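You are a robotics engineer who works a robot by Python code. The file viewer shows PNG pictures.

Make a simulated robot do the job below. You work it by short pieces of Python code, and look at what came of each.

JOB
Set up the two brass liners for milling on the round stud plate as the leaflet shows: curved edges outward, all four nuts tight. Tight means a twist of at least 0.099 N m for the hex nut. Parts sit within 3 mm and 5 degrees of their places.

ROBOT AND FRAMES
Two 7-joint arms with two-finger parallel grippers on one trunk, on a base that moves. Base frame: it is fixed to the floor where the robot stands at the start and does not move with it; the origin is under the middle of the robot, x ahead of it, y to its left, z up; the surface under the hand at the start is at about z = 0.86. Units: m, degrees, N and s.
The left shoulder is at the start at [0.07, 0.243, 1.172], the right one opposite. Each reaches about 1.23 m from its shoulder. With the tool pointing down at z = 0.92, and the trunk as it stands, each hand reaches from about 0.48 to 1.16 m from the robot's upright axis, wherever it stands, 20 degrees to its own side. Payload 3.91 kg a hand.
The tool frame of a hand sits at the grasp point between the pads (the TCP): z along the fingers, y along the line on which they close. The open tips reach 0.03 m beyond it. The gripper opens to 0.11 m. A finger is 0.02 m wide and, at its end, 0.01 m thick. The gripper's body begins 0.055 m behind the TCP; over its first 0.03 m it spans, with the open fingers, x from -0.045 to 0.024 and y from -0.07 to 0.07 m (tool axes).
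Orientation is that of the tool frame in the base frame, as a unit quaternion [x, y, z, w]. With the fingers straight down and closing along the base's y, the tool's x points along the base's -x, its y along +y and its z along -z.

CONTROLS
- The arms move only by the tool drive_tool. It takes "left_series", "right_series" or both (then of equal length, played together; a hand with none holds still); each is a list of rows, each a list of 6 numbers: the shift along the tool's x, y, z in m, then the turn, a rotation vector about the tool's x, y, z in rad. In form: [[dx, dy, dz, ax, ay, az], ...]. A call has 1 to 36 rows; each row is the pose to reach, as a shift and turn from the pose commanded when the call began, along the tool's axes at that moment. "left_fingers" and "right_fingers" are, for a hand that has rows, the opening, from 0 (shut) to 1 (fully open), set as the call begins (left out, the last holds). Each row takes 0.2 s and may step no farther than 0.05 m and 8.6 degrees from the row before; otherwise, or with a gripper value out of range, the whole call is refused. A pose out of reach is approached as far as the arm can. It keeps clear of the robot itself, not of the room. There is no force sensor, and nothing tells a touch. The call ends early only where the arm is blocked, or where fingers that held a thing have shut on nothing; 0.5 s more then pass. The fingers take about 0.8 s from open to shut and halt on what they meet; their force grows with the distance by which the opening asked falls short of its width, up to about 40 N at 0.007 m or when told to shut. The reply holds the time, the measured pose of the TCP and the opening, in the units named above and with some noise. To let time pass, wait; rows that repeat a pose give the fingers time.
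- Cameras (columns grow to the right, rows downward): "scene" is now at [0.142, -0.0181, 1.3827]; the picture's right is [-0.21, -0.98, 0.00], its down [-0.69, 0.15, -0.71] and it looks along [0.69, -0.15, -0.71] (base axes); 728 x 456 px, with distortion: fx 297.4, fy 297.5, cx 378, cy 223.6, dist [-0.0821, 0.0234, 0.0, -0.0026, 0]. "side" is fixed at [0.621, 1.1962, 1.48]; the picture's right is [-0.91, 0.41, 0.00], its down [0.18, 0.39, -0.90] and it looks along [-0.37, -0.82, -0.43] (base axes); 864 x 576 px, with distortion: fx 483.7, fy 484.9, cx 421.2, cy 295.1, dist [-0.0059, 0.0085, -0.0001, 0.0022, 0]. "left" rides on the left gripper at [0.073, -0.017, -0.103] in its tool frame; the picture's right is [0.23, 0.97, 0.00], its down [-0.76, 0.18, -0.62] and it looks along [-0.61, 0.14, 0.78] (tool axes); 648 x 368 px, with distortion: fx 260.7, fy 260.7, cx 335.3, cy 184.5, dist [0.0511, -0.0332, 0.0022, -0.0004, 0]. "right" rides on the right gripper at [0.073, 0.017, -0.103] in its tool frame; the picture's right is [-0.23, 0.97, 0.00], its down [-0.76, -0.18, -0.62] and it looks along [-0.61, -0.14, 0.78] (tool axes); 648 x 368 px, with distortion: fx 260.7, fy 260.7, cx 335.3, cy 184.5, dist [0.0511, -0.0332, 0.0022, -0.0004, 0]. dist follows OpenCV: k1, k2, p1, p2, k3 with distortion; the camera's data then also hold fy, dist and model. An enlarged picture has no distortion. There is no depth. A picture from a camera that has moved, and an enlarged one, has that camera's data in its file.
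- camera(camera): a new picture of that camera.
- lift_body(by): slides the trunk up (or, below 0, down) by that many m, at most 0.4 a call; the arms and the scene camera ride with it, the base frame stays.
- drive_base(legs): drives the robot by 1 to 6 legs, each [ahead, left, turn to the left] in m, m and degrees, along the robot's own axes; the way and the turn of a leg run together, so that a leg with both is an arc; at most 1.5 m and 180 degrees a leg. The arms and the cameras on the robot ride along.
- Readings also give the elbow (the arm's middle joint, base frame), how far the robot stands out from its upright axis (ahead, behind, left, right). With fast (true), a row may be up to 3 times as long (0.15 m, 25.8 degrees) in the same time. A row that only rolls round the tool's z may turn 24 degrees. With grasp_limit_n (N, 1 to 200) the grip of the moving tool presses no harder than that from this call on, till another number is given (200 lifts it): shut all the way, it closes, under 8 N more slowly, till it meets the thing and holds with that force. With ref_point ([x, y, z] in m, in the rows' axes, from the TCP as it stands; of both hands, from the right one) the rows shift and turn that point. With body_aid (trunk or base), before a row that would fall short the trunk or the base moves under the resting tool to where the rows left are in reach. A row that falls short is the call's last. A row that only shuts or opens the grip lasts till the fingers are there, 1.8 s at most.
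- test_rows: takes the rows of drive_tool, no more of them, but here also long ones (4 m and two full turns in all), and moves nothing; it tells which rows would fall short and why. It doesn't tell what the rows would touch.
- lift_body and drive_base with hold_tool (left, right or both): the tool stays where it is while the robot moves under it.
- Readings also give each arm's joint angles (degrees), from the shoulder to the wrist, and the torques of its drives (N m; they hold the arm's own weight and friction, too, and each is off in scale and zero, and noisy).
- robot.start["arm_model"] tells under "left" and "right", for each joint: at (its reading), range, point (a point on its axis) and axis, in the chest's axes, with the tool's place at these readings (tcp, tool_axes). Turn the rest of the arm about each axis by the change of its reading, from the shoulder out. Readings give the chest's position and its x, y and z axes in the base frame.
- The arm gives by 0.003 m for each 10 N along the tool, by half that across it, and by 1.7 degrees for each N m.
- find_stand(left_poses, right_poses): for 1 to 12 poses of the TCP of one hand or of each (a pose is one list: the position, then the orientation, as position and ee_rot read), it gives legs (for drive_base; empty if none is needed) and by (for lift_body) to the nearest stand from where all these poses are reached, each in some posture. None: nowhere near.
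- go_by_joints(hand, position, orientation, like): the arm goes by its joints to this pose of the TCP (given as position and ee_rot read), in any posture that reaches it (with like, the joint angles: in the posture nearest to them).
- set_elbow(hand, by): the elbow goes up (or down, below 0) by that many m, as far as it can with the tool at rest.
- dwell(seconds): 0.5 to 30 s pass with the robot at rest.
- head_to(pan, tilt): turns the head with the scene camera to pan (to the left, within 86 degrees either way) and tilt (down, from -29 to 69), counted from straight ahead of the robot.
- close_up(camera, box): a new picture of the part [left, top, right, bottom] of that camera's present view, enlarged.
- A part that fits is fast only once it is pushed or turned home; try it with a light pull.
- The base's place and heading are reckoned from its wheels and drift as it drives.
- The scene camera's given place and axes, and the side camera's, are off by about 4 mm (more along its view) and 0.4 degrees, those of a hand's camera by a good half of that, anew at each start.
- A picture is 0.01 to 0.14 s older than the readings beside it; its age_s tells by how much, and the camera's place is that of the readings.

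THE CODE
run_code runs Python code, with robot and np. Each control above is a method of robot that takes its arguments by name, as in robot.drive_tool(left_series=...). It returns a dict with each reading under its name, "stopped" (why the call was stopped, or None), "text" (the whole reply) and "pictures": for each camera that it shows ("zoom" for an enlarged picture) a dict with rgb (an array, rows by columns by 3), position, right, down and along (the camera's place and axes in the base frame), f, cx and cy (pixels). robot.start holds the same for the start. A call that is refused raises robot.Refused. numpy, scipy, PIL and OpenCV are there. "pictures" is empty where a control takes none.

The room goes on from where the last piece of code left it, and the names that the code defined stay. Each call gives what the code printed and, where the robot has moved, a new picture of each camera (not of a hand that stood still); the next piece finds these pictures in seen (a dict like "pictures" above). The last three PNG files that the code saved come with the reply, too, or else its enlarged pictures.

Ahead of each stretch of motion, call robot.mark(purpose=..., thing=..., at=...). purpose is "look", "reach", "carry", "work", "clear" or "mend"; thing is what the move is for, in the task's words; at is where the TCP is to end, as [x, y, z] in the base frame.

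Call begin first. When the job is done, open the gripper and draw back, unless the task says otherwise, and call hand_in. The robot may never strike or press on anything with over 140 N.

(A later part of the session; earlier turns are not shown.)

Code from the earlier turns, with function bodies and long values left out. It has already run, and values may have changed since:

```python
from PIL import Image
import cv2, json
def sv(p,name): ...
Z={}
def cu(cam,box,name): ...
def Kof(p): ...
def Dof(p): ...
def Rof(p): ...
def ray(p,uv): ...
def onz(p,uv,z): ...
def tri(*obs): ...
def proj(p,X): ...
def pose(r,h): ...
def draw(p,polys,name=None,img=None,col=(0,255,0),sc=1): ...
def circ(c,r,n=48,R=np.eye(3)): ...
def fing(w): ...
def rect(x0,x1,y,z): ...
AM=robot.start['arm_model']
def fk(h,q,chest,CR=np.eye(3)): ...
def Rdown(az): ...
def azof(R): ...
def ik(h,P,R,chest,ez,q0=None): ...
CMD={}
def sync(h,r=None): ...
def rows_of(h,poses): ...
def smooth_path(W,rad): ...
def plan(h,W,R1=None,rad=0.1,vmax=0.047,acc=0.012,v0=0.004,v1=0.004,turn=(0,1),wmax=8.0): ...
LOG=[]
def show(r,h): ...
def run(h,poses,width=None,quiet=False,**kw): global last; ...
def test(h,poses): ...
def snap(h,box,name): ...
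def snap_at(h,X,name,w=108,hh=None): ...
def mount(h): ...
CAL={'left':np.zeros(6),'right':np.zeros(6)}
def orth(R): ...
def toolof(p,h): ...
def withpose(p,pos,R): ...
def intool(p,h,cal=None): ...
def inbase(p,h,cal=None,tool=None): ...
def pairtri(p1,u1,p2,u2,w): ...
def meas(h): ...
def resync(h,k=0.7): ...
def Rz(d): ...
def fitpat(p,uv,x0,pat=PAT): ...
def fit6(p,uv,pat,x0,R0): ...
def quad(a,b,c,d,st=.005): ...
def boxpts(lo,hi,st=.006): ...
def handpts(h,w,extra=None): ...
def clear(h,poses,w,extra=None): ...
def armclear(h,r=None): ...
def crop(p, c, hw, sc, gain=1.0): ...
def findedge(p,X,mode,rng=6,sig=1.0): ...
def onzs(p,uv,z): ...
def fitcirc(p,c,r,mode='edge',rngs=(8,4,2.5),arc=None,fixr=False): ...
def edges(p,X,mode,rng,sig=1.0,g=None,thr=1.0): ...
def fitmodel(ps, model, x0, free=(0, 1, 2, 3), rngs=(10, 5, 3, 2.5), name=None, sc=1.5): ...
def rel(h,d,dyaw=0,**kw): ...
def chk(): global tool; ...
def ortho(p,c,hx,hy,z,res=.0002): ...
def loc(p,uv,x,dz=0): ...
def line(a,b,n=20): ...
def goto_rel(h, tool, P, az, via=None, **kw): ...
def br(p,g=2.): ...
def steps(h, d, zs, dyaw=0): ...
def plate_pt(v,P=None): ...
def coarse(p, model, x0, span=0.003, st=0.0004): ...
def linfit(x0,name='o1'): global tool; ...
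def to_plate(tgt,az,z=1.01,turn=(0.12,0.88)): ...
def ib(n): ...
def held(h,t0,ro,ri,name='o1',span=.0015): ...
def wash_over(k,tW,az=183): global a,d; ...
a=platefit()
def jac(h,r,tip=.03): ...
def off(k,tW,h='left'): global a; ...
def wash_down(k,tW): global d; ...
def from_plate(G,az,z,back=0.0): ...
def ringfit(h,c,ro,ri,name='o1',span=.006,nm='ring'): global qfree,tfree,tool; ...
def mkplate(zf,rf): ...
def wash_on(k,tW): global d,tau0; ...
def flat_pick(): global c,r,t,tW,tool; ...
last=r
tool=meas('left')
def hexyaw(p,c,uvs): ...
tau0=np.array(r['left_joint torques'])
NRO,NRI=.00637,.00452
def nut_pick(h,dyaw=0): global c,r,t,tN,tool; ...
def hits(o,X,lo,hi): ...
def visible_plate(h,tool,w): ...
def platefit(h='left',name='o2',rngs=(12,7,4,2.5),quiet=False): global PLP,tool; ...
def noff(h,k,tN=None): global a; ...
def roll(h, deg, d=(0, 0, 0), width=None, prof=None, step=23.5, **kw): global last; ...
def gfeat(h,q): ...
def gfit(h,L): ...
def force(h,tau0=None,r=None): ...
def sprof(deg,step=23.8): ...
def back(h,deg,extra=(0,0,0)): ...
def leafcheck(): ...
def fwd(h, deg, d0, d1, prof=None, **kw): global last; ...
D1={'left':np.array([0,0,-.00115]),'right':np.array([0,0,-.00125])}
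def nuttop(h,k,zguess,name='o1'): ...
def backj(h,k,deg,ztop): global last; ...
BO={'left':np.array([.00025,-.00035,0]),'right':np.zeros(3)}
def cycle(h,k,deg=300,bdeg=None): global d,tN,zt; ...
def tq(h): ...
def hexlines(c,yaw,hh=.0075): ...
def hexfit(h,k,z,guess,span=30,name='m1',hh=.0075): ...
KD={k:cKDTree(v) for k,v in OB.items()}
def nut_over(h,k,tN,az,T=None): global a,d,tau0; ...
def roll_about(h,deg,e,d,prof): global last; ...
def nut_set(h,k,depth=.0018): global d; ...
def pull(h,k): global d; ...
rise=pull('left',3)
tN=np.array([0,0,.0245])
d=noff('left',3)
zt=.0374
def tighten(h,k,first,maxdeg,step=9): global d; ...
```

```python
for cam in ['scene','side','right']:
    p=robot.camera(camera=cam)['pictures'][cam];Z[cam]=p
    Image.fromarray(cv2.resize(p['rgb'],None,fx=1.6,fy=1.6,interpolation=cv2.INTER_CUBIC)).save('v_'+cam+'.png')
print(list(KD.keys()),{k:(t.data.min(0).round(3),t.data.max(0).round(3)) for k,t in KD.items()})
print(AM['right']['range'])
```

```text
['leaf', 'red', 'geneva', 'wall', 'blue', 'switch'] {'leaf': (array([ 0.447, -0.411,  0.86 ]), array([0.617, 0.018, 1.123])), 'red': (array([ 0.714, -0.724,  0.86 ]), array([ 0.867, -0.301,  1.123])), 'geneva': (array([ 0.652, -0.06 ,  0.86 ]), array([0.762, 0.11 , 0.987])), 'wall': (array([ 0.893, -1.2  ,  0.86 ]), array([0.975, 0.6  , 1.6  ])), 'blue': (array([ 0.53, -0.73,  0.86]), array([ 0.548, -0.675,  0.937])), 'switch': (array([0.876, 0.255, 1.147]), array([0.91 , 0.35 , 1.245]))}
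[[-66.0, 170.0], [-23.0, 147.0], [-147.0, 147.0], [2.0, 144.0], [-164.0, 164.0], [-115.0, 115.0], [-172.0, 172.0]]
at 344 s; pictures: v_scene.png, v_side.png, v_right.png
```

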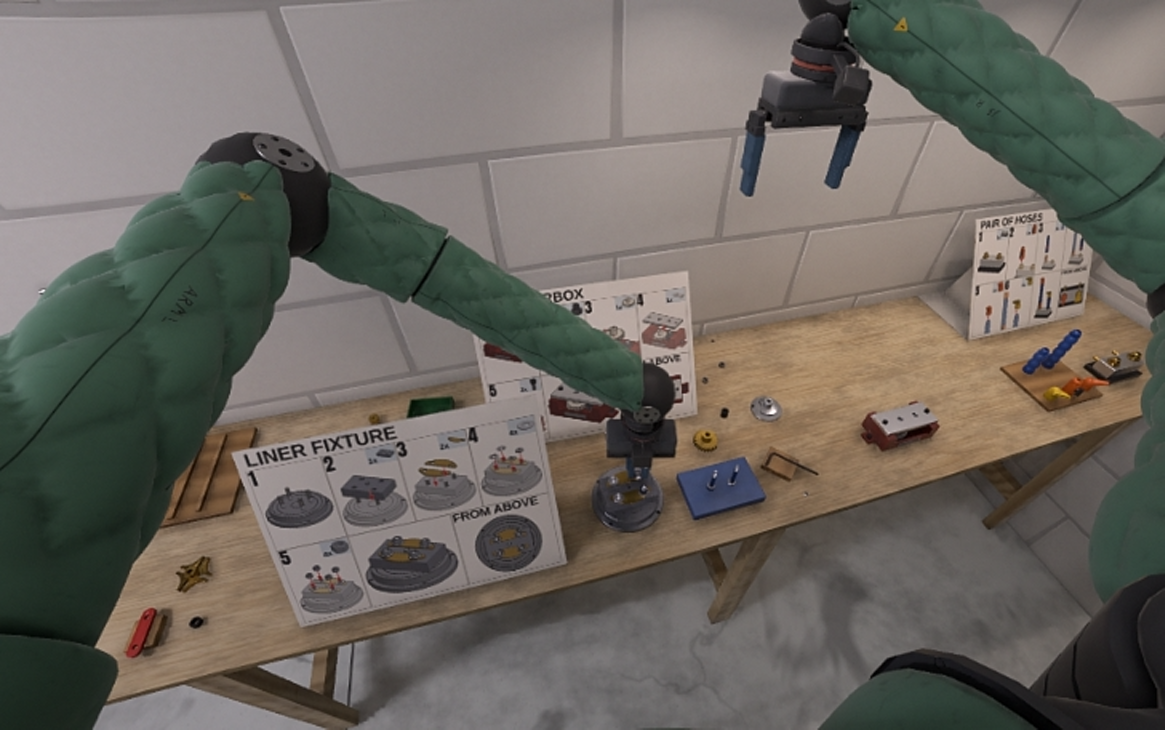

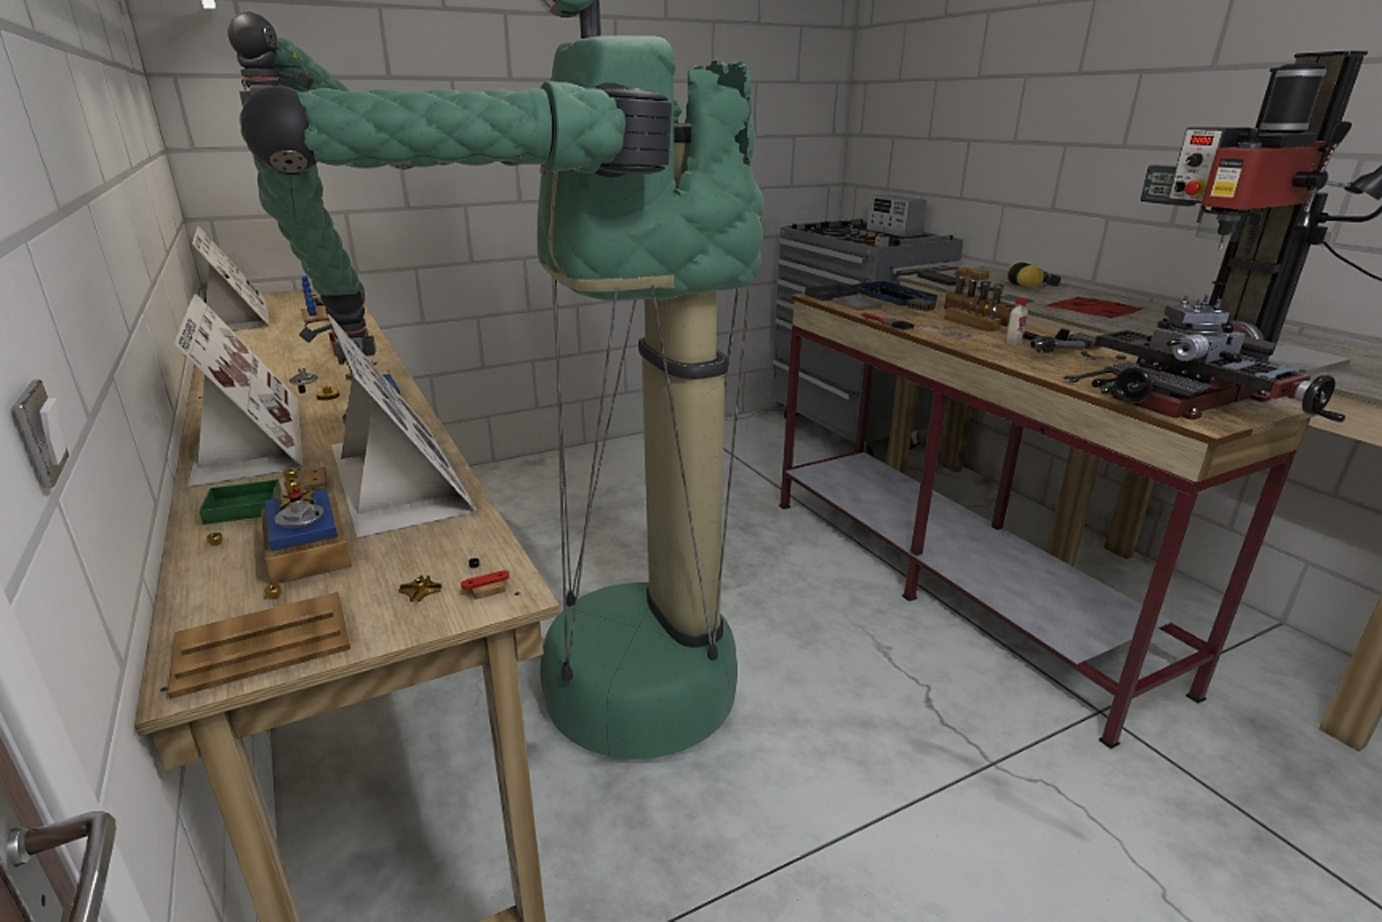

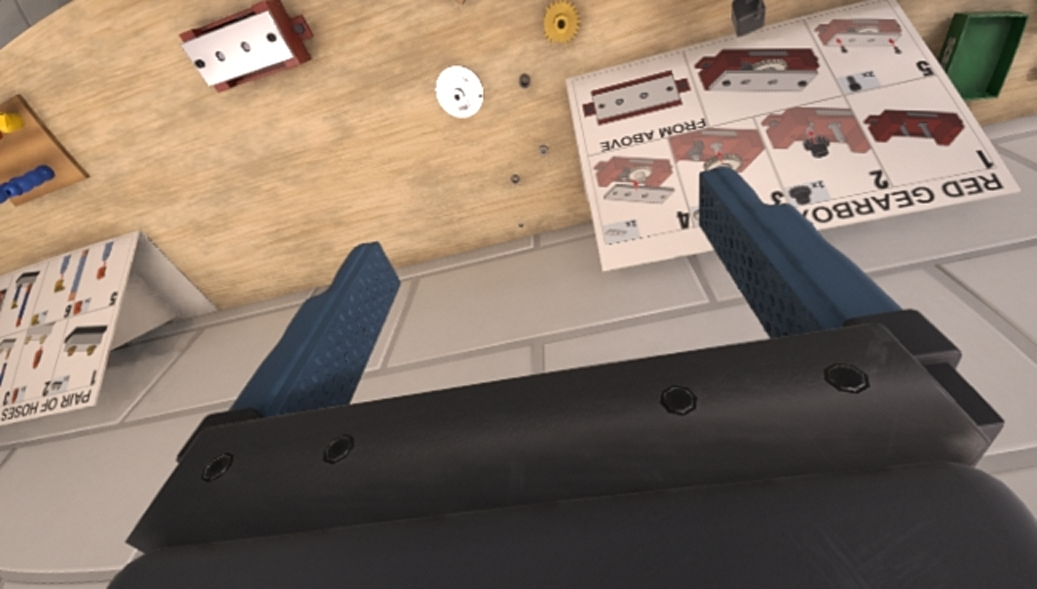

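```python
h='right'
snap(h,[170,140,278,201],'rf1');snap(h,[410,95,518,156],'rf2');snap(h,[280,75,388,136],'rn0')
for n in ['rf1','rf2']:
    q=intool(Z[n],h);q=dict(q);q['rgb']=np.clip(q['rgb']*1.8,0,255).astype(np.uint8)
    draw(q,fing(.112),n,sc=1.5)
print(Z['rf1']['rgb'].shape)
```

```text
(372, 648, 3)
at 344 s; pictures: rn0.png, rf1.png, rf2.png
```

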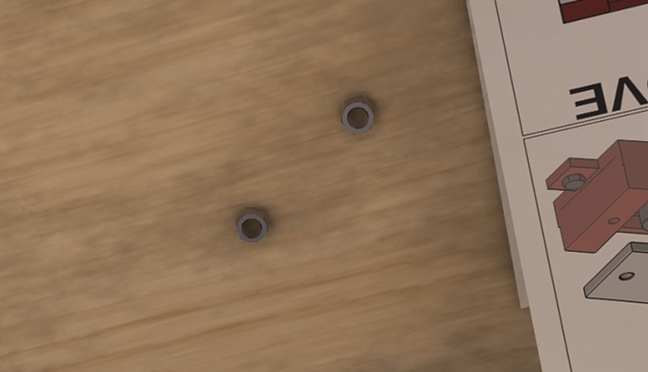

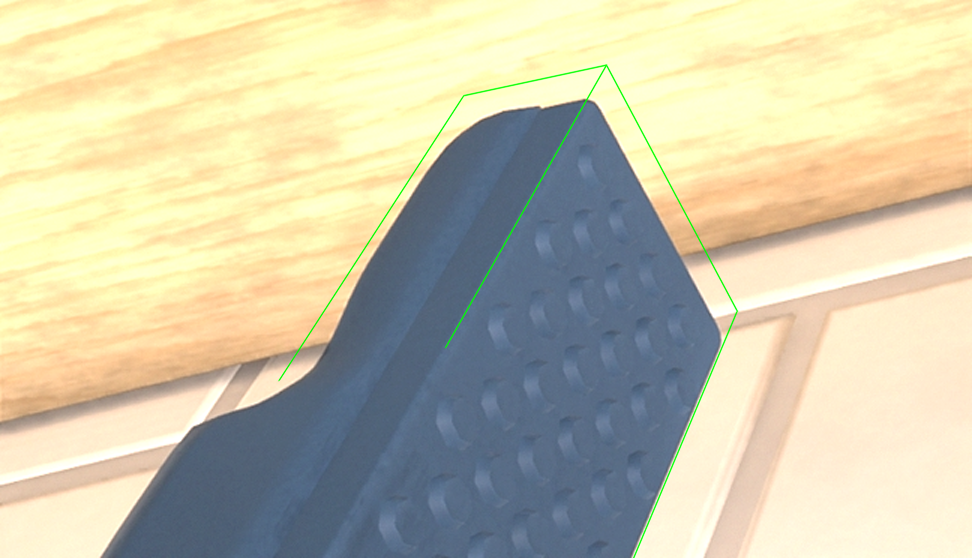

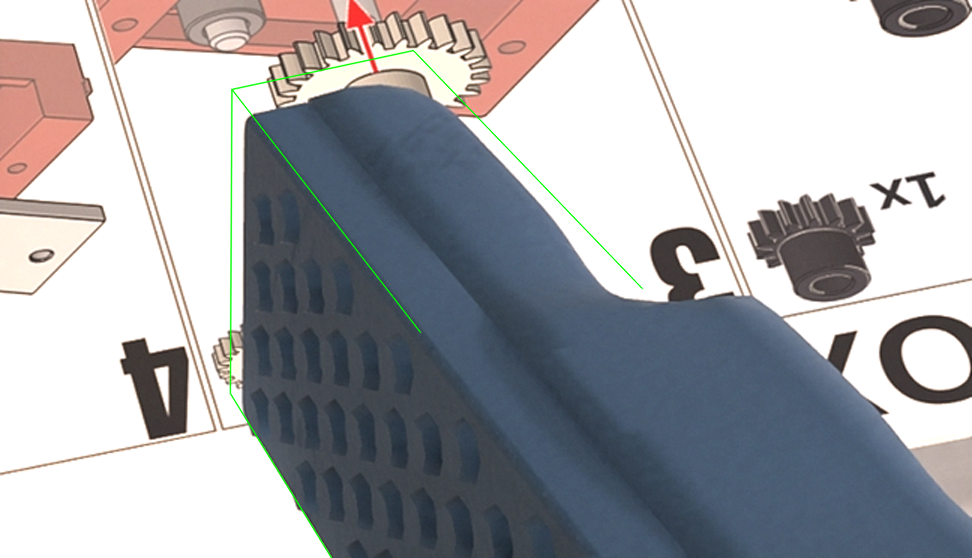

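```python
h='right'
s=lambda u:(np.array(u)+.5)/1.5-.5
p1,p2=intool(Z['rf1'],h),intool(Z['rf2'],h)
for w in (.110,.112,.113):
    n_,e1=pairtri(p1,s((595,98)),p2,s((246,118)),w);f_,e2=pairtri(p1,s((723,338)),p2,s((244,416)),w)
    print(w,n_,e1,f_,e2,'centre',(n_+f_)/2,'len',n_-f_)
print([k for k in Z.keys()])
```

```text
0.11 [0.0106 0.0002 0.0246] [0.07, 0.07] [-0.0084  0.0002  0.0244] [0.05, 0.05] centre [0.0011 0.0002 0.0245] len [0.019  0.     0.0002]
0.112 [ 0.0095 -0.0001  0.0269] [0.07, 0.07] [-0.0099 -0.0001  0.0268] [0.05, 0.05] centre [-0.0002 -0.0001  0.0269] len [0.0193 0.     0.0002]
0.113 [ 0.0089 -0.0002  0.0281] [0.07, 0.07] [-0.0106 -0.0002  0.0279] [0.05, 0.05] centre [-0.0009 -0.0002  0.028 ] len [0.0195 0.     0.0002]
['s1', 's2', 's3', 's4', 'd1', 'd2', 'd3', 'r1', 'r2', 'l1', 'l2', 's5', 'd4', 'd5', 's6', 's7', 's8', 's9', 'blk', 'lf1', 'lf2', 'rg', 'r3', 'p1', 'l3', 'l4', 's10', 's11', 'b1', 'c1', 'b2', 'c2', 'b3', 'b4', 'b5', 'st1', 'st2', 'st3', 'b6', 'st4', 'b7', 'b8', 'b9', 'n1', 'n2', 'w1', 'w2', 'w4', 'nA', 't', 'n2b', 'w1b', 'w2b', 'w4b', 'nAb', 'pl', 'tp', 'sw1', 'sw2', 'w3c', 'w1c', 'w4c', 'nAc', 'ring', 'nB', 'w3d', 'nB2', 'rel', 'nB3', 'nAd', 'le', 'd5n', 'hx', 'scene', 'side', 'right', 'rf1', 'rf2', 'rn0']
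at 344 s; pictures: none, as the robot has not moved
```

```python
h='right'
CAL[h][:3]=[.0002,.0001,.0031]
sync(h);tool=meas(h);print(tool[0],azof(tool[1]),CMD[h][0])
p=inbase(Z['rn0'],h,tool=tool)
cD=onz(p,(358,117),.8688);cC=onz(p,(252,227),.8688);print(cC,cD)
Image.fromarray(np.hstack([crop(p,(252,225),36,8,2.)['rgb'],crop(p,(358,115),36,8,2.)['rgb']])).save('o1.png')
snap(h,[300,30,480,180],'re')
ch=np.array(last['chest position'])
for nm,P in(('C',[.843,-.828,.893]),('D',[.807,-.776,.893]),('S1',[.5415,-.5144,.945]),('S4',[.5755,-.5126,.945])):
    for ez in(1.2,1.3,1.4,1.5):
        q,pts,c_=ik(h,np.array(P),Rdown(180),ch,ez,last['right_joint angles']);print(nm,ez,q.round(0),pts[3].round(2),round(c_,5))
```

```text
[ 0.6536 -0.7547  1.4177] 180.52185859624535 [ 0.6546 -0.7549  1.4179]
[ 0.842  -0.8324  0.8688] [ 0.8052 -0.7776  0.8688]
C 1.2 [  50.   47.  -65.   75. -114.   78. -155.] [ 0.39 -1.    1.2 ] 0.0
C 1.3 [  69.   49.  -97.   75.  -98.   65. -151.] [ 0.43 -1.02  1.3 ] 0.0
C 1.4 [  87.   43. -129.   75.  -80.   50. -151.] [ 0.49 -0.98  1.4 ] 0.0
C 1.5 [ 101.   25. -167.   75.  -36.   30. -170.] [ 0.57 -0.85  1.5 ] 0.0
D 1.2 [  49.   48.  -67.   83. -115.   78. -147.] [ 0.38 -1.01  1.2 ] 0.0
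D 1.3 [  68.   50.  -98.   83. -102.   65. -143.] [ 0.43 -1.02  1.3 ] 0.0
D 1.4 [  87.   44. -128.   83.  -87.   50. -141.] [ 0.48 -0.99  1.4 ] 0.0
D 1.5 [ 101.   29. -159.   83.  -59.   31. -150.] [ 0.55 -0.88  1.5 ] 0.0
S1 1.2 [  53.   45.  -86.  122. -124.   85. -103.] [ 0.4  -0.99  1.2 ] 0.0
S1 1.3 [  71.   44. -107.  122. -118.   73.  -95.] [ 0.47 -0.98  1.3 ] 0.0
S1 1.4 [  87.   38. -127.  122. -114.   60.  -88.] [ 0.52 -0.94  1.4 ] 0.0
S1 1.5 [ 100.   27. -143.  122. -112.   45.  -80.] [ 0.57 -0.86  1.5 ] 0.0
S4 1.2 [  53.   44.  -85.  118. -122.   85. -105.] [ 0.41 -0.98  1.2 ] 0.0
S4 1.3 [  71.   43. -106.  118. -116.   73.  -99.] [ 0.47 -0.97  1.3 ] 0.0
S4 1.4 [  87.   37. -125.  118. -111.   59.  -92.] [ 0.52 -0.93  1.4 ] 0.0
S4 1.5 [ 100.   27. -142.  118. -107.   44.  -86.] [ 0.57 -0.85  1.5 ] 0.0
at 344 s; pictures: o1.png, re.png
```

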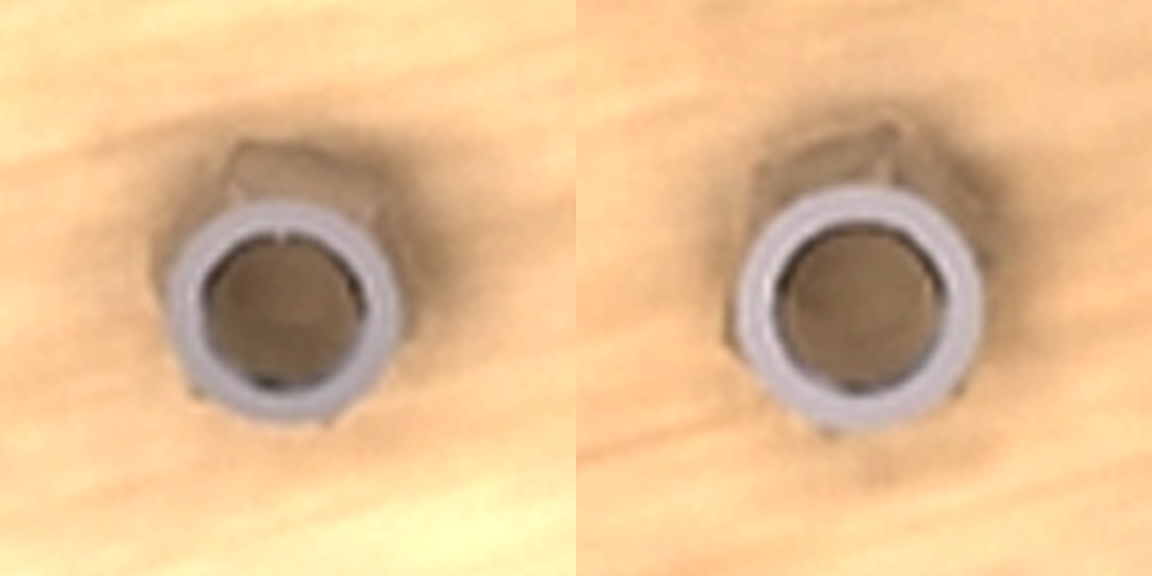

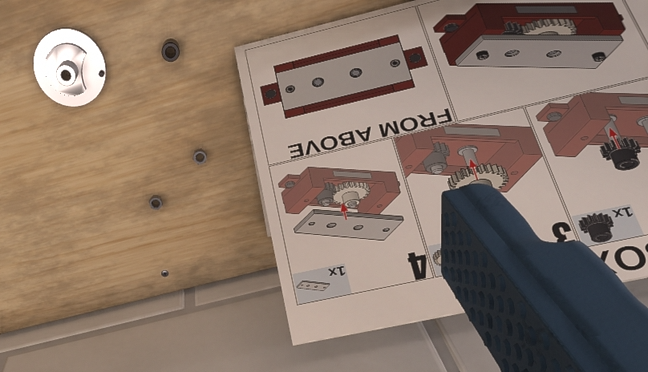

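```python
h='right'
p=inbase(Z['rn0'],h,tool=tool)
yC=hexyaw(p,onz(p,(216+283/8,189+311/8),.8688),[(216+u/8,189+v/8) for u,v in[(328,425),(190,393),(412,330),(235,183),(372,212)]])
yD=hexyaw(p,onz(p,(322+(860-576)/8,79+307/8),.8688),[(322+(u-576)/8,79+v/8) for u,v in[(727,345),(828,437),(965,395),(885,168),(995,258)]])
pe=inbase(Z['re'],h,tool=tool)
print(onz(pe,(235,46),.8625),onz(pe,(266,237),.862),[onz(pe,(293,344),z) for z in(1.11,1.12,1.13)])
ps=Z['scene'];print(proj(ps,[onz(pe,(235,46),.8625),onz(pe,(293,344),1.12)])*1.6)
cu('scene',[380,160,500,280],'se')
print(Z['se']['rgb'].shape)
```

```text
r [7.3 7.3 7.1 7.2 7.2] corner angles [5.  1.6 5.2 7.  3.9] mean 4.5
r [7.3 7.3 7.4 6.9 7.3] corner angles [36.2 35.  35.7 37.2 34.9] mean 35.8
[ 0.7152 -0.7259  0.8625] [ 0.9082 -0.7258  0.862 ] [array([ 0.8762, -0.7233,  1.11  ]), array([ 0.869 , -0.7237,  1.12  ]), array([ 0.8617, -0.724 ,  1.13  ])]
[[699.906  413.9018]
 [690.4664 270.4193]]
(453, 728, 3)
at 344 s; pictures: se.png
```

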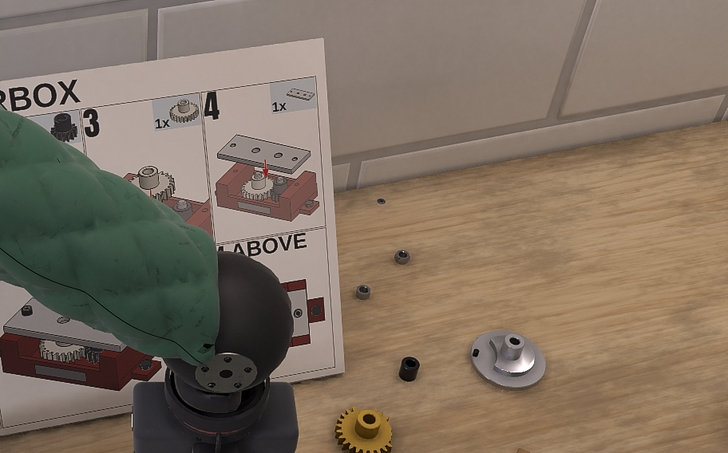

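```python
def run2(TL,TR,wl=None,wr=None,**kw):
    global last
    n=max(len(TL),len(TR));TL=TL+[TL[-1]]*(n-len(TL));TR=TR+[TR[-1]]*(n-len(TR));assert n<=36
    a={'left_series':rows_of('left',TL),'right_series':rows_of('right',TR)}
    if wl is not None:a['left_fingers']=wl/.11
    if wr is not None:a['right_fingers']=wr/.11
    r=robot.drive_tool(**a,**kw);last=r;CMD['left']=TL[-1];CMD['right']=TR[-1];LOG.append({k:v for k,v in r.items() if k!='pictures'})
    if r['stopped']:
        print(r['text']);sync('left');sync('right');raise RuntimeError('stopped')
    show(r,'left');show(r,'right');return r
print(CMD['left'][0],azof(CMD['left'][1]),meas('left')[0],force('left'))
CMD['right']=meas('right')
pl,Rl=CMD['left'];F=force('left');dd=F*np.array([.00015,.00015,0])
TL=[(pl+dd*.5,Rl)]+plan('left',[pl+dd+[0,0,.03],[.575,-.55,1.27],[.56,-.24,1.29]],rad=[.01,.13],v0=.002,acc=.012,v1=.008)
TR=plan('right',[[cC[0],cC[1]-.004,1.13],[cC[0],cC[1],.917]],Rdown(184.5),rad=.15,turn=(0,.6),vmax=.04)
print(len(TL),len(TR),clear('left',TL,.022),clear('right',TR,.03),clear('right',TR[:6],.11));print(test('left',TL));print(test('right',TR))
print(np.array([p for p,_ in TL]).round(3))
```

```text
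[ 0.5775 -0.557   0.939 ] 347.99999999999994 [ 0.5782 -0.5571  0.9393] [ 4.3157 -1.7097 -0.5191]
18 18 {'leaf': (84, [0.578, -0.557, 0.941]), 'blue': (82, [0.578, -0.557, 0.939])} {'red': (45, [0.836, -0.832, 1.06]), 'wall': (69, [0.842, -0.832, 0.917])} {}
every row is in reach
every row is in reach
[[ 0.578 -0.557  0.939]
 [ 0.578 -0.557  0.941]
 [ 0.578 -0.557  0.955]
 [ 0.578 -0.557  0.98 ]
 [ 0.578 -0.556  1.018]
 [ 0.577 -0.555  1.064]
 [ 0.577 -0.554  1.11 ]
 [ 0.576 -0.552  1.157]
 [ 0.575 -0.542  1.202]
 [ 0.574 -0.517  1.24 ]
 [ 0.572 -0.479  1.266]
 [ 0.569 -0.434  1.277]
 [ 0.567 -0.388  1.28 ]
 [ 0.565 -0.342  1.283]
 [ 0.563 -0.299  1.286]
 [ 0.561 -0.267  1.288]
 [ 0.56  -0.248  1.289]
 [ 0.56  -0.24   1.29 ]]
at 344 s; pictures: scene, side
```

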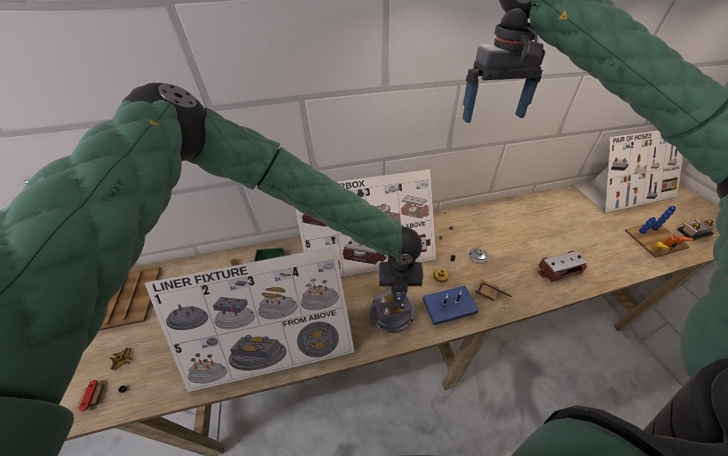

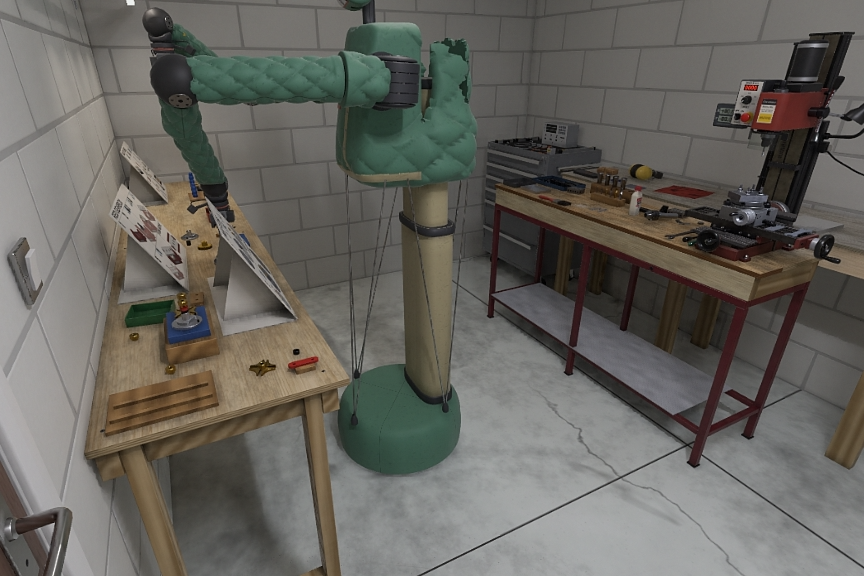

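```python
robot.mark(purpose='clear',thing='nut',at=[.56,-.24,1.29])
r=run('left',TL[:1],width=.023,quiet=True)
d=noff('left',3);Y3=hexfit('left',3,.032,azof(tool[1])+30,30);nuttop('left',3,.032)
assert last['left_width']>.02
robot.mark(purpose='reach',thing='nut',at=[cC[0],cC[1],.893])
r=run2(TL[1:],TR,wr=.026)
h='right';tau0=np.array(r[h+'_joint torques'])
c,t=ringfit(h,cC,NRO,NRI,name='o2')
print(armclear('left'),armclear('right'),leafcheck())
```

```text
t 345.2 stud-nut mm [-0.02 -0.29  6.82] F [ 0.3 -0.6 -0.4] tau7 0.11 w 0.0235 az 347.8 q7 -89.7 plate [ 0.5601 -0.5363  0.8825 92.9382] elbow z 1.455
nut yaw 384.3 (mod 60: 24.3), lag -23.5
ring [ 0.5783 -0.5577  0.9145] (162, 0.25) in tool [0.0001 0.0002 0.0244] | free z [0.0005 0.0002 0.0237] (162, 0.09)
nut top over plate mm: by axis 31.84, by size 32.66
left t 349.9 p [ 0.5601 -0.2409  1.2921] err mm [ 0.1 -0.9  2.1] rot err [ 0.1  -0.13 -0.17] az 347.8 w 0.0235 stop None
   q [123.6, 44.0, -121.6, 132.3, 102.9, -69.5, -113.3] tau [39.47, -6.45, 12.82, -2.85, 0.03, -0.06, 0.19] elbow [0.4187, 0.2167, 1.6503] chest z 1.4399
right t 349.9 p [ 0.8387 -0.8307  0.9192] err mm [-3.3  1.7  2.2] rot err [0.11 0.23 0.2 ] az 184.7 w 0.0255 stop None
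   q [59.5, 51.9, -78.4, 79.6, -106.4, 73.9, -156.1] tau [43.97, 23.57, 23.58, 7.3, -0.28, 0.11, 0.02] elbow [0.3939, -1.028, 1.2622] chest z 1.4399
ring [ 0.8415 -0.8309  0.8688] (162, 0.15) in tool [-0.0025 -0.0008  0.0504] | free z [-0.0022 -0.0008  0.05  ] (162, 0.15)
{'leaf': 367, 'red': 483, 'geneva': 562, 'wall': 380, 'blue': 700, 'switch': 566} {'leaf': 477, 'red': 108, 'geneva': 801, 'wall': 124, 'blue': 320, 'switch': 1085} [array([ 0.02, -0.01]), array([0.04, 0.04])]
at 350 s; pictures: scene, right, left, side, o1.png, ring.png, o2.png
```

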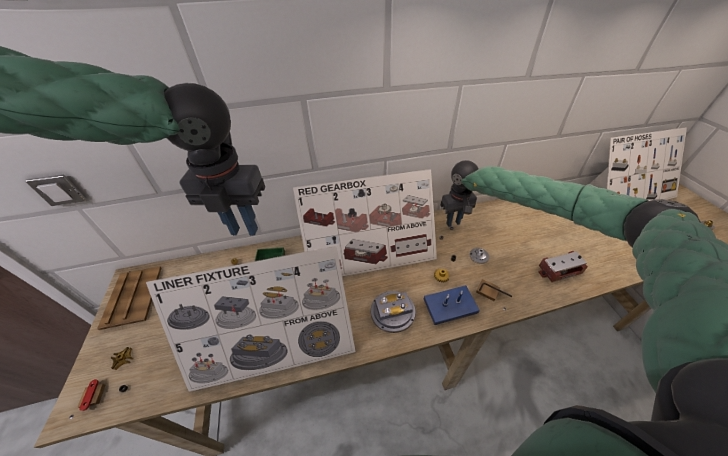

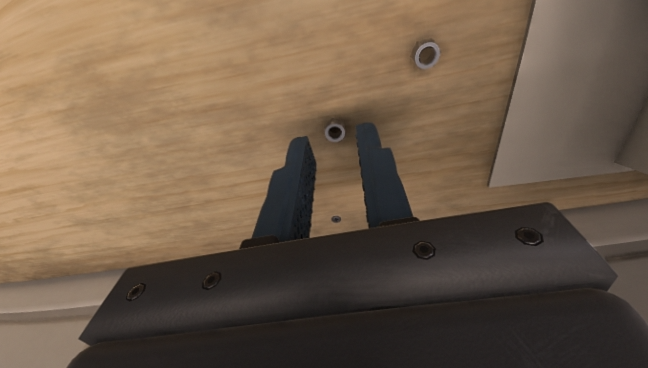

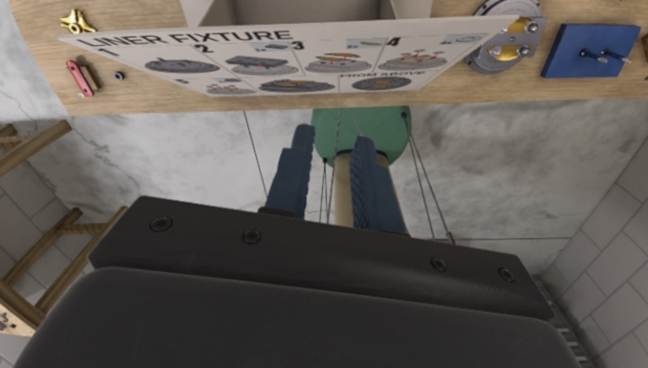

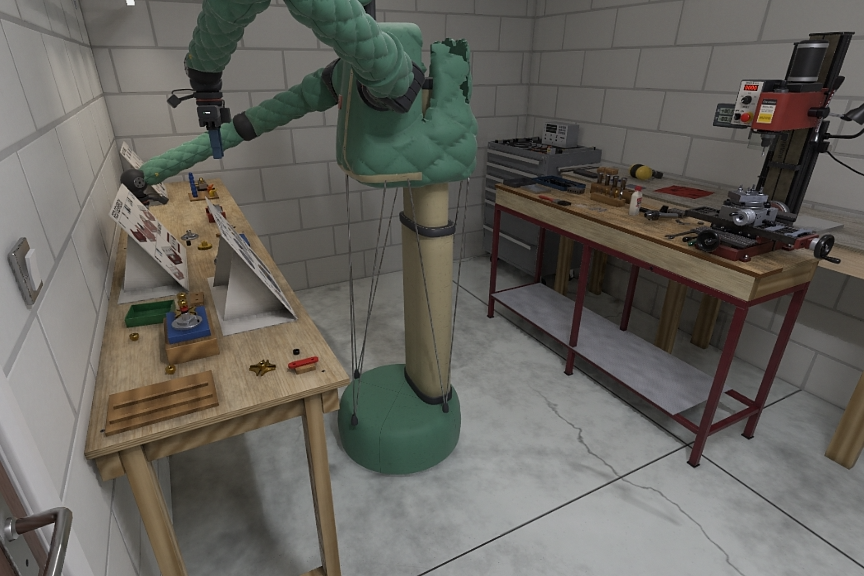

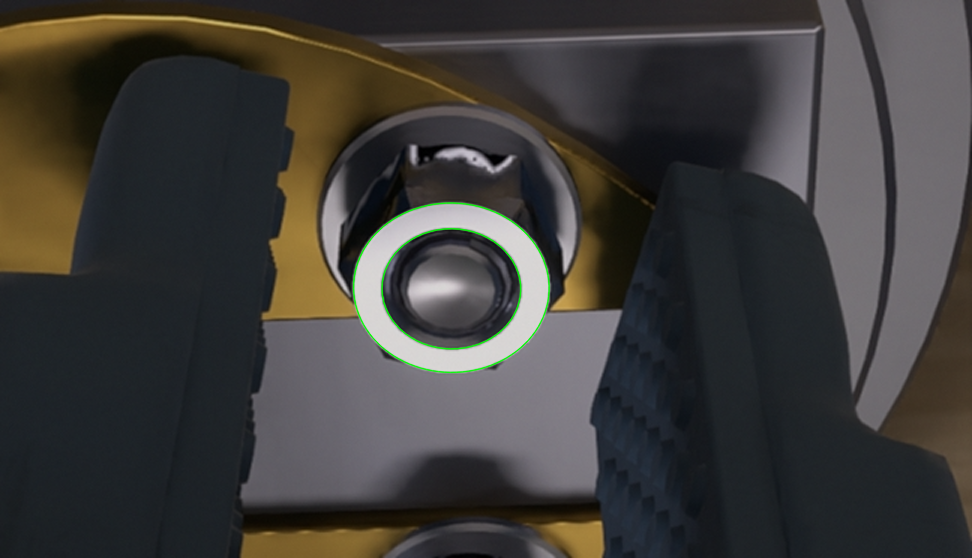

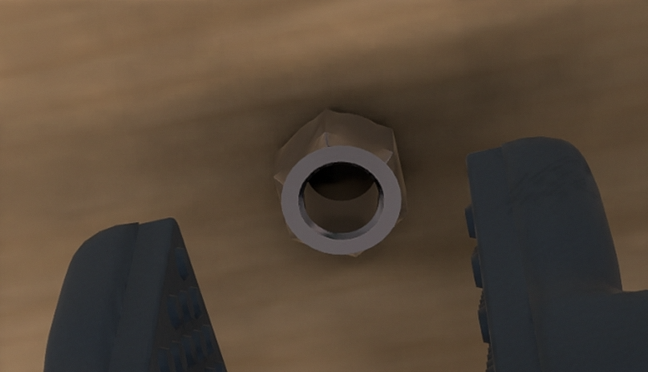

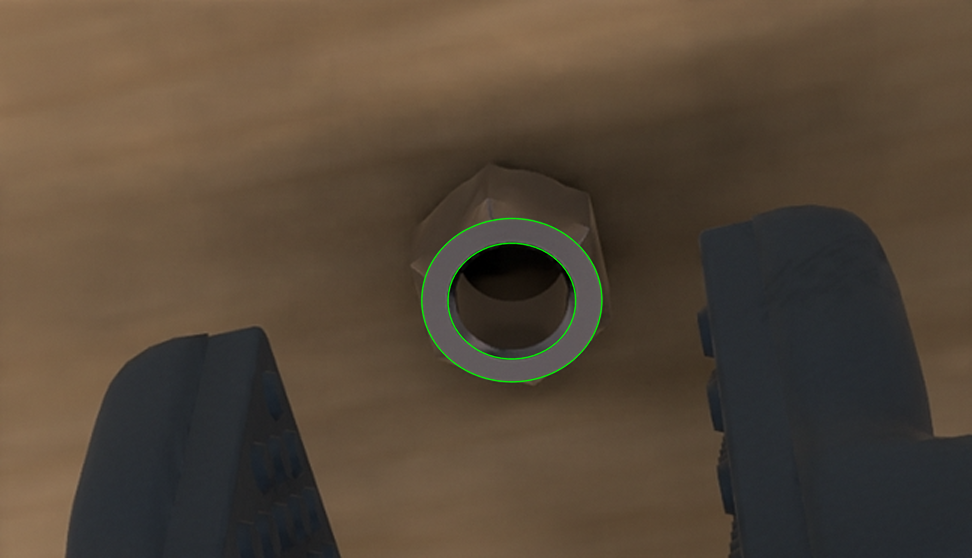

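```python
h='right'
p=inbase(Z['ring'],h,tool=tool);yC=hexyaw(p,c,[(274,177),(326,133),(393,152),(357,256),(291,237)])
q=intool(snap(h,[262,105,412,190],'t'),h);q['rgb']=np.clip(q['rgb']*2.2,0,255).astype(np.uint8);draw(q,fing(last['right_width']+.002),'o3',sc=1.5)
keep=(c.copy(),t.copy(),tfree.copy())
cD,tD=ringfit(h,cD,NRO,NRI,name='o1',nm='nD')
full=inbase(robot.camera(camera=h)['pictures'][h],h,tool=tool)
print(onz(full,(489,186),.862),onz(full,(534,2),.862))
c,t,tfree=keep
```

```text
r [7.4 7.4 7.5 7.4 7.2] corner angles [3.7 3.5 4.8 5.5 3.4] mean 4.2
ring [ 0.8045 -0.7761  0.8688] (162, 0.19) in tool [0.0299 0.0568 0.0506] | free z [0.03   0.0567 0.0504] (162, 0.19)
[ 0.9068 -0.7212  0.862 ] [ 0.789 -0.724  0.862]
at 350 s; pictures: o3.png, nD.png, o1.png
```

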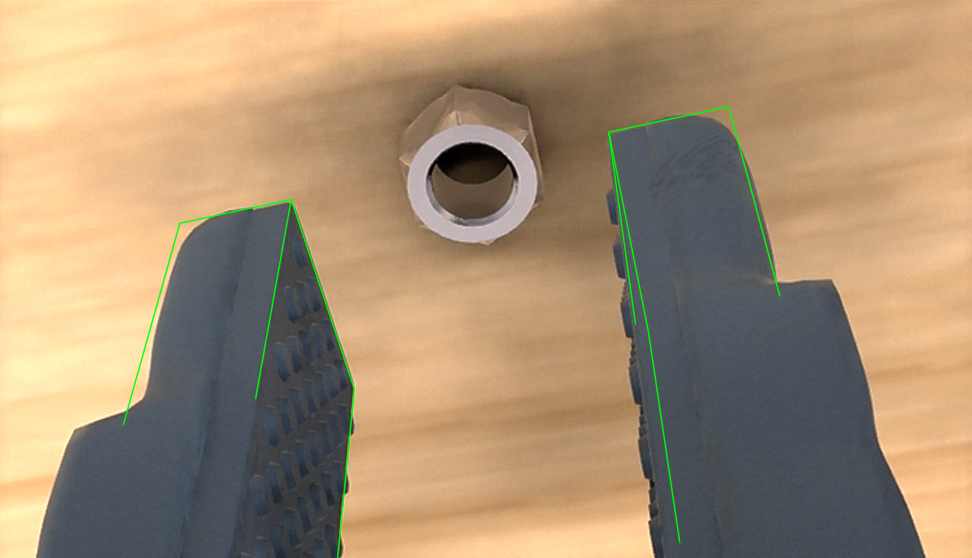

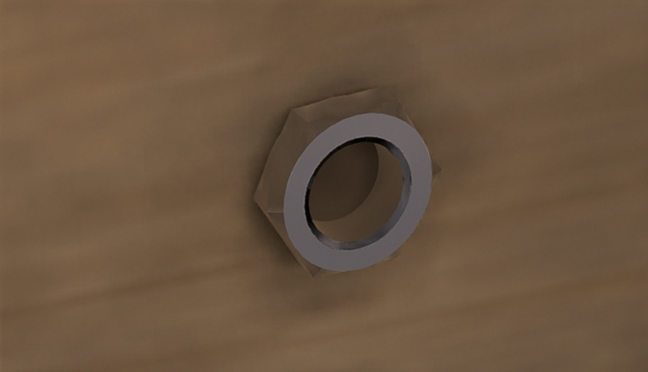

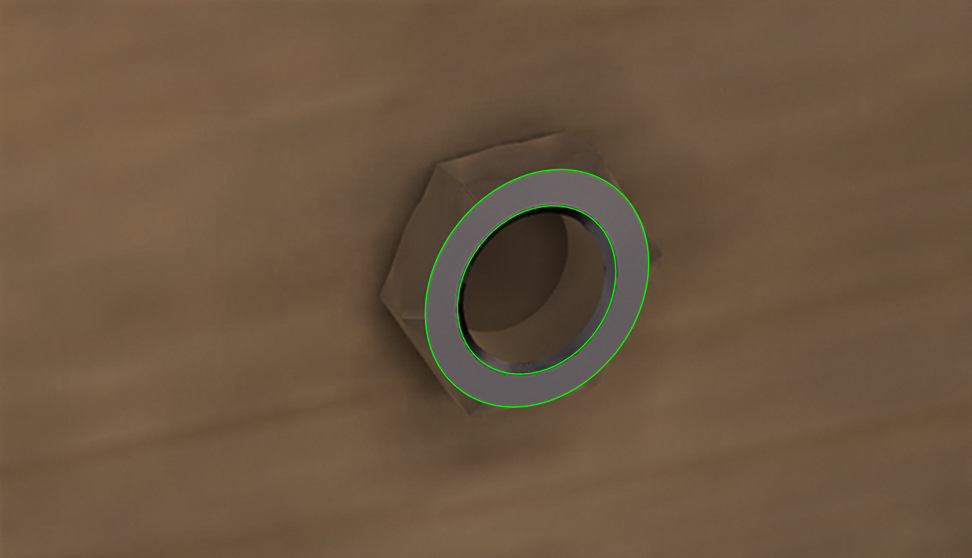

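```python
h='right'
print(AM['left']['at'],AM['right']['at'])
robot.mark(purpose='reach',thing='nut',at=[c[0],c[1],.8933])
nut_pick(h,-.4)
print(tN,force(h,tau0))
```

```text
[99.12, 58.65, -79.42, 125.97, 104.49, -101.75, 69.25] [73.73, 62.89, -50.62, 117.25, -85.47, 115.15, -127.25]
right t 351.0 p [ 0.8405 -0.8307  0.894 ] err mm [-3.8  2.2  2.7] rot err [0.22 0.24 0.26] az 184.4 w 0.0207 stop None
   q [58.3, 50.6, -78.7, 77.1, -106.7, 72.3, -156.6] tau [45.63, 23.05, 22.93, 6.8, -0.15, 0.01, 0.05] elbow [0.3989, -1.0204, 1.2542] chest z 1.4399
ring [ 0.8407 -0.8314  0.8688] (162, 0.21) in tool [ 0.0003 -0.0005  0.0251] | free z [ 0.0003 -0.0004  0.025 ] (162, 0.21)
F [-0.2139 -0.5091 -0.1711]
right t 351.8 p [ 0.8406 -0.8306  0.8947] err mm [-3.7  2.3  3.4] rot err [ 0.12 -0.11  0.14] az 184.2 w 0.0119 stop None
   q [58.3, 50.8, -78.7, 77.4, -107.0, 71.9, -156.4] tau [44.42, 23.18, 22.18, 7.06, -0.14, 0.0, 0.03] elbow [0.3973, -1.0204, 1.2507] chest z 1.4399
held [0.0004 0.0001 0.025 ] (134, 0.32)
[0.0004 0.0001 0.025 ] [-0.1873 -0.5939  1.2874]
at 352 s; pictures: scene, right, side, o1.png, ring.png, o3.png
```

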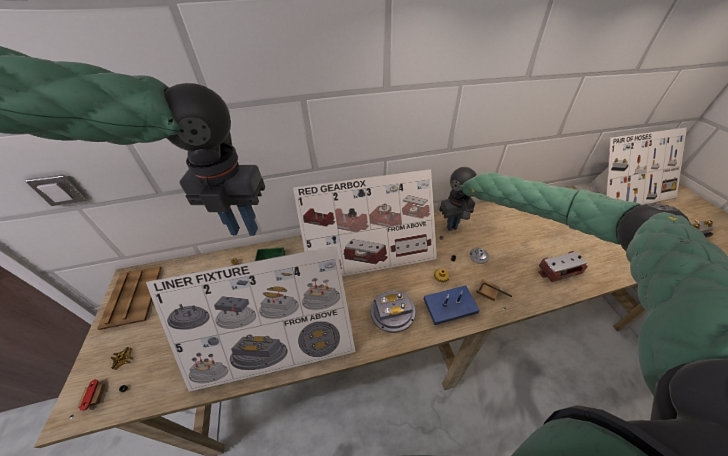

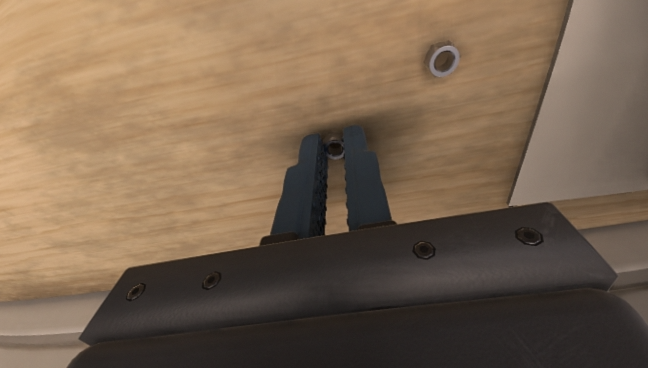

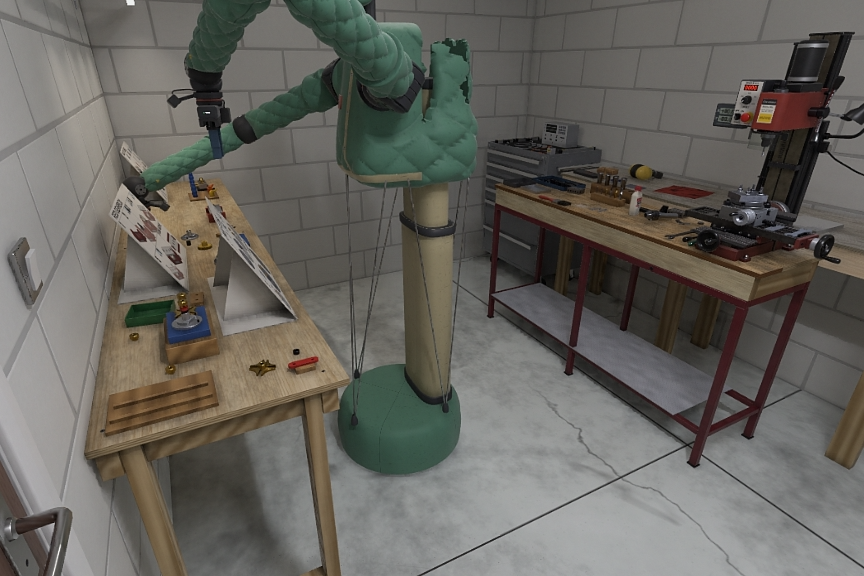

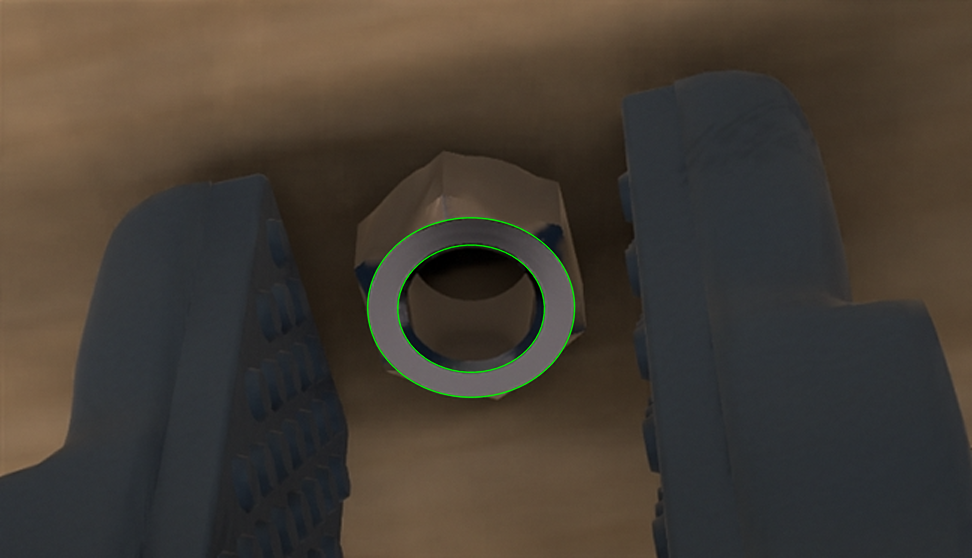

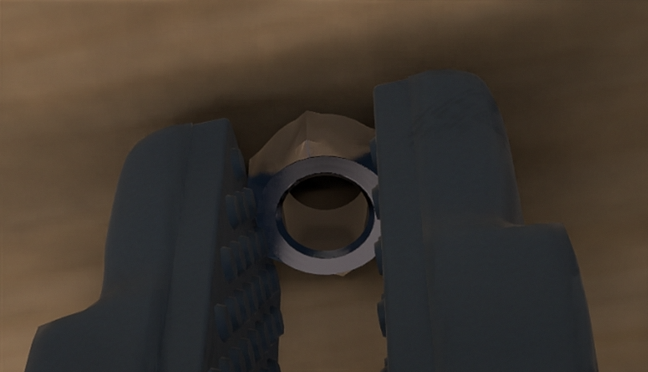

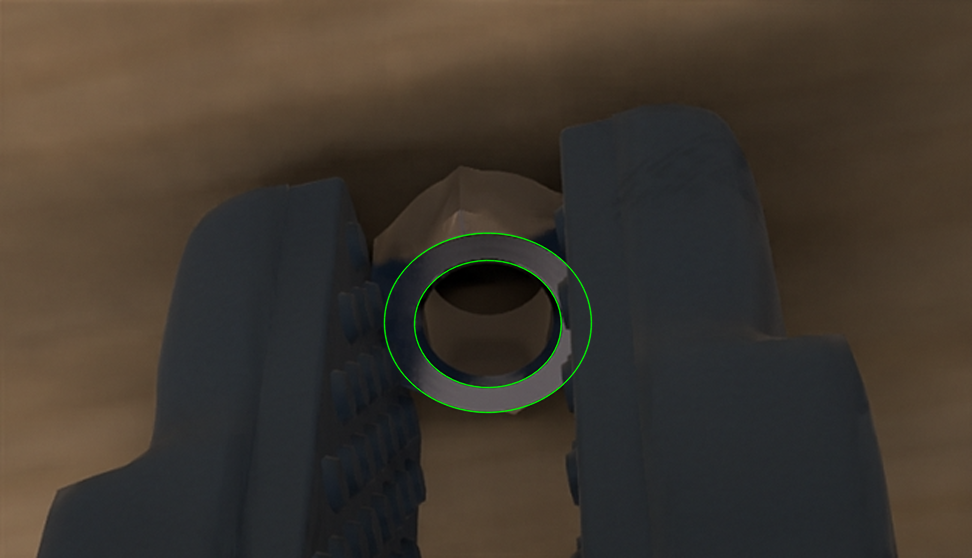

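```python
h='right';k=1
resync(h,.5);p0=CMD[h][0]
tN=nut_over(h,k,tN,234,lambda g: plan(h,[p0+[-.004,-.002,.085],[.665,-.765,1.0],g+[0,0,.04],g],Rdown(234),rad=[.05,.12,.03],turn=(.15,.85),vmax=.04,v1=.003,acc=.01))
print(tN,a,leafcheck())
```

```text
19 {'leaf': (57, [0.542, -0.514, 0.953]), 'red': (27, [0.784, -0.812, 0.985]), 'wall': (68, [0.843, -0.832, 0.895]), 'blue': (59, [0.609, -0.651, 0.997])} every row is in reach
right t 356.5 p [ 0.5417 -0.5139  0.9538] err mm [-0.1  0.2  0.9] rot err [0.15 0.21 0.  ] az 234.0 w 0.0119 stop None
   q [55.9, 47.0, -88.0, 123.9, -122.5, 83.8, -155.2] tau [35.3, 13.69, 19.78, 13.65, -0.22, -0.08, 0.03] elbow [0.4055, -0.9931, 1.2203] chest z 1.4406
{'leaf': 136, 'red': 299, 'geneva': 527, 'wall': 408, 'blue': 229, 'switch': 844}
plate [ 0.56   -0.5369  0.8819 93.0733] (151, 0.08)
held [0.0004 0.     0.025 ] (138, 0.37)
offset [ 0.0001 -0.001  -0.0082]
[0.0004 0.     0.025 ] [ 0.56   -0.5369  0.8819 93.0733  0.      0.    ] [array([0.01, 0.01]), array([-0.04, -0.  ])]
at 357 s; pictures: scene, right, side, o2.png, ring.png, o1.png
```

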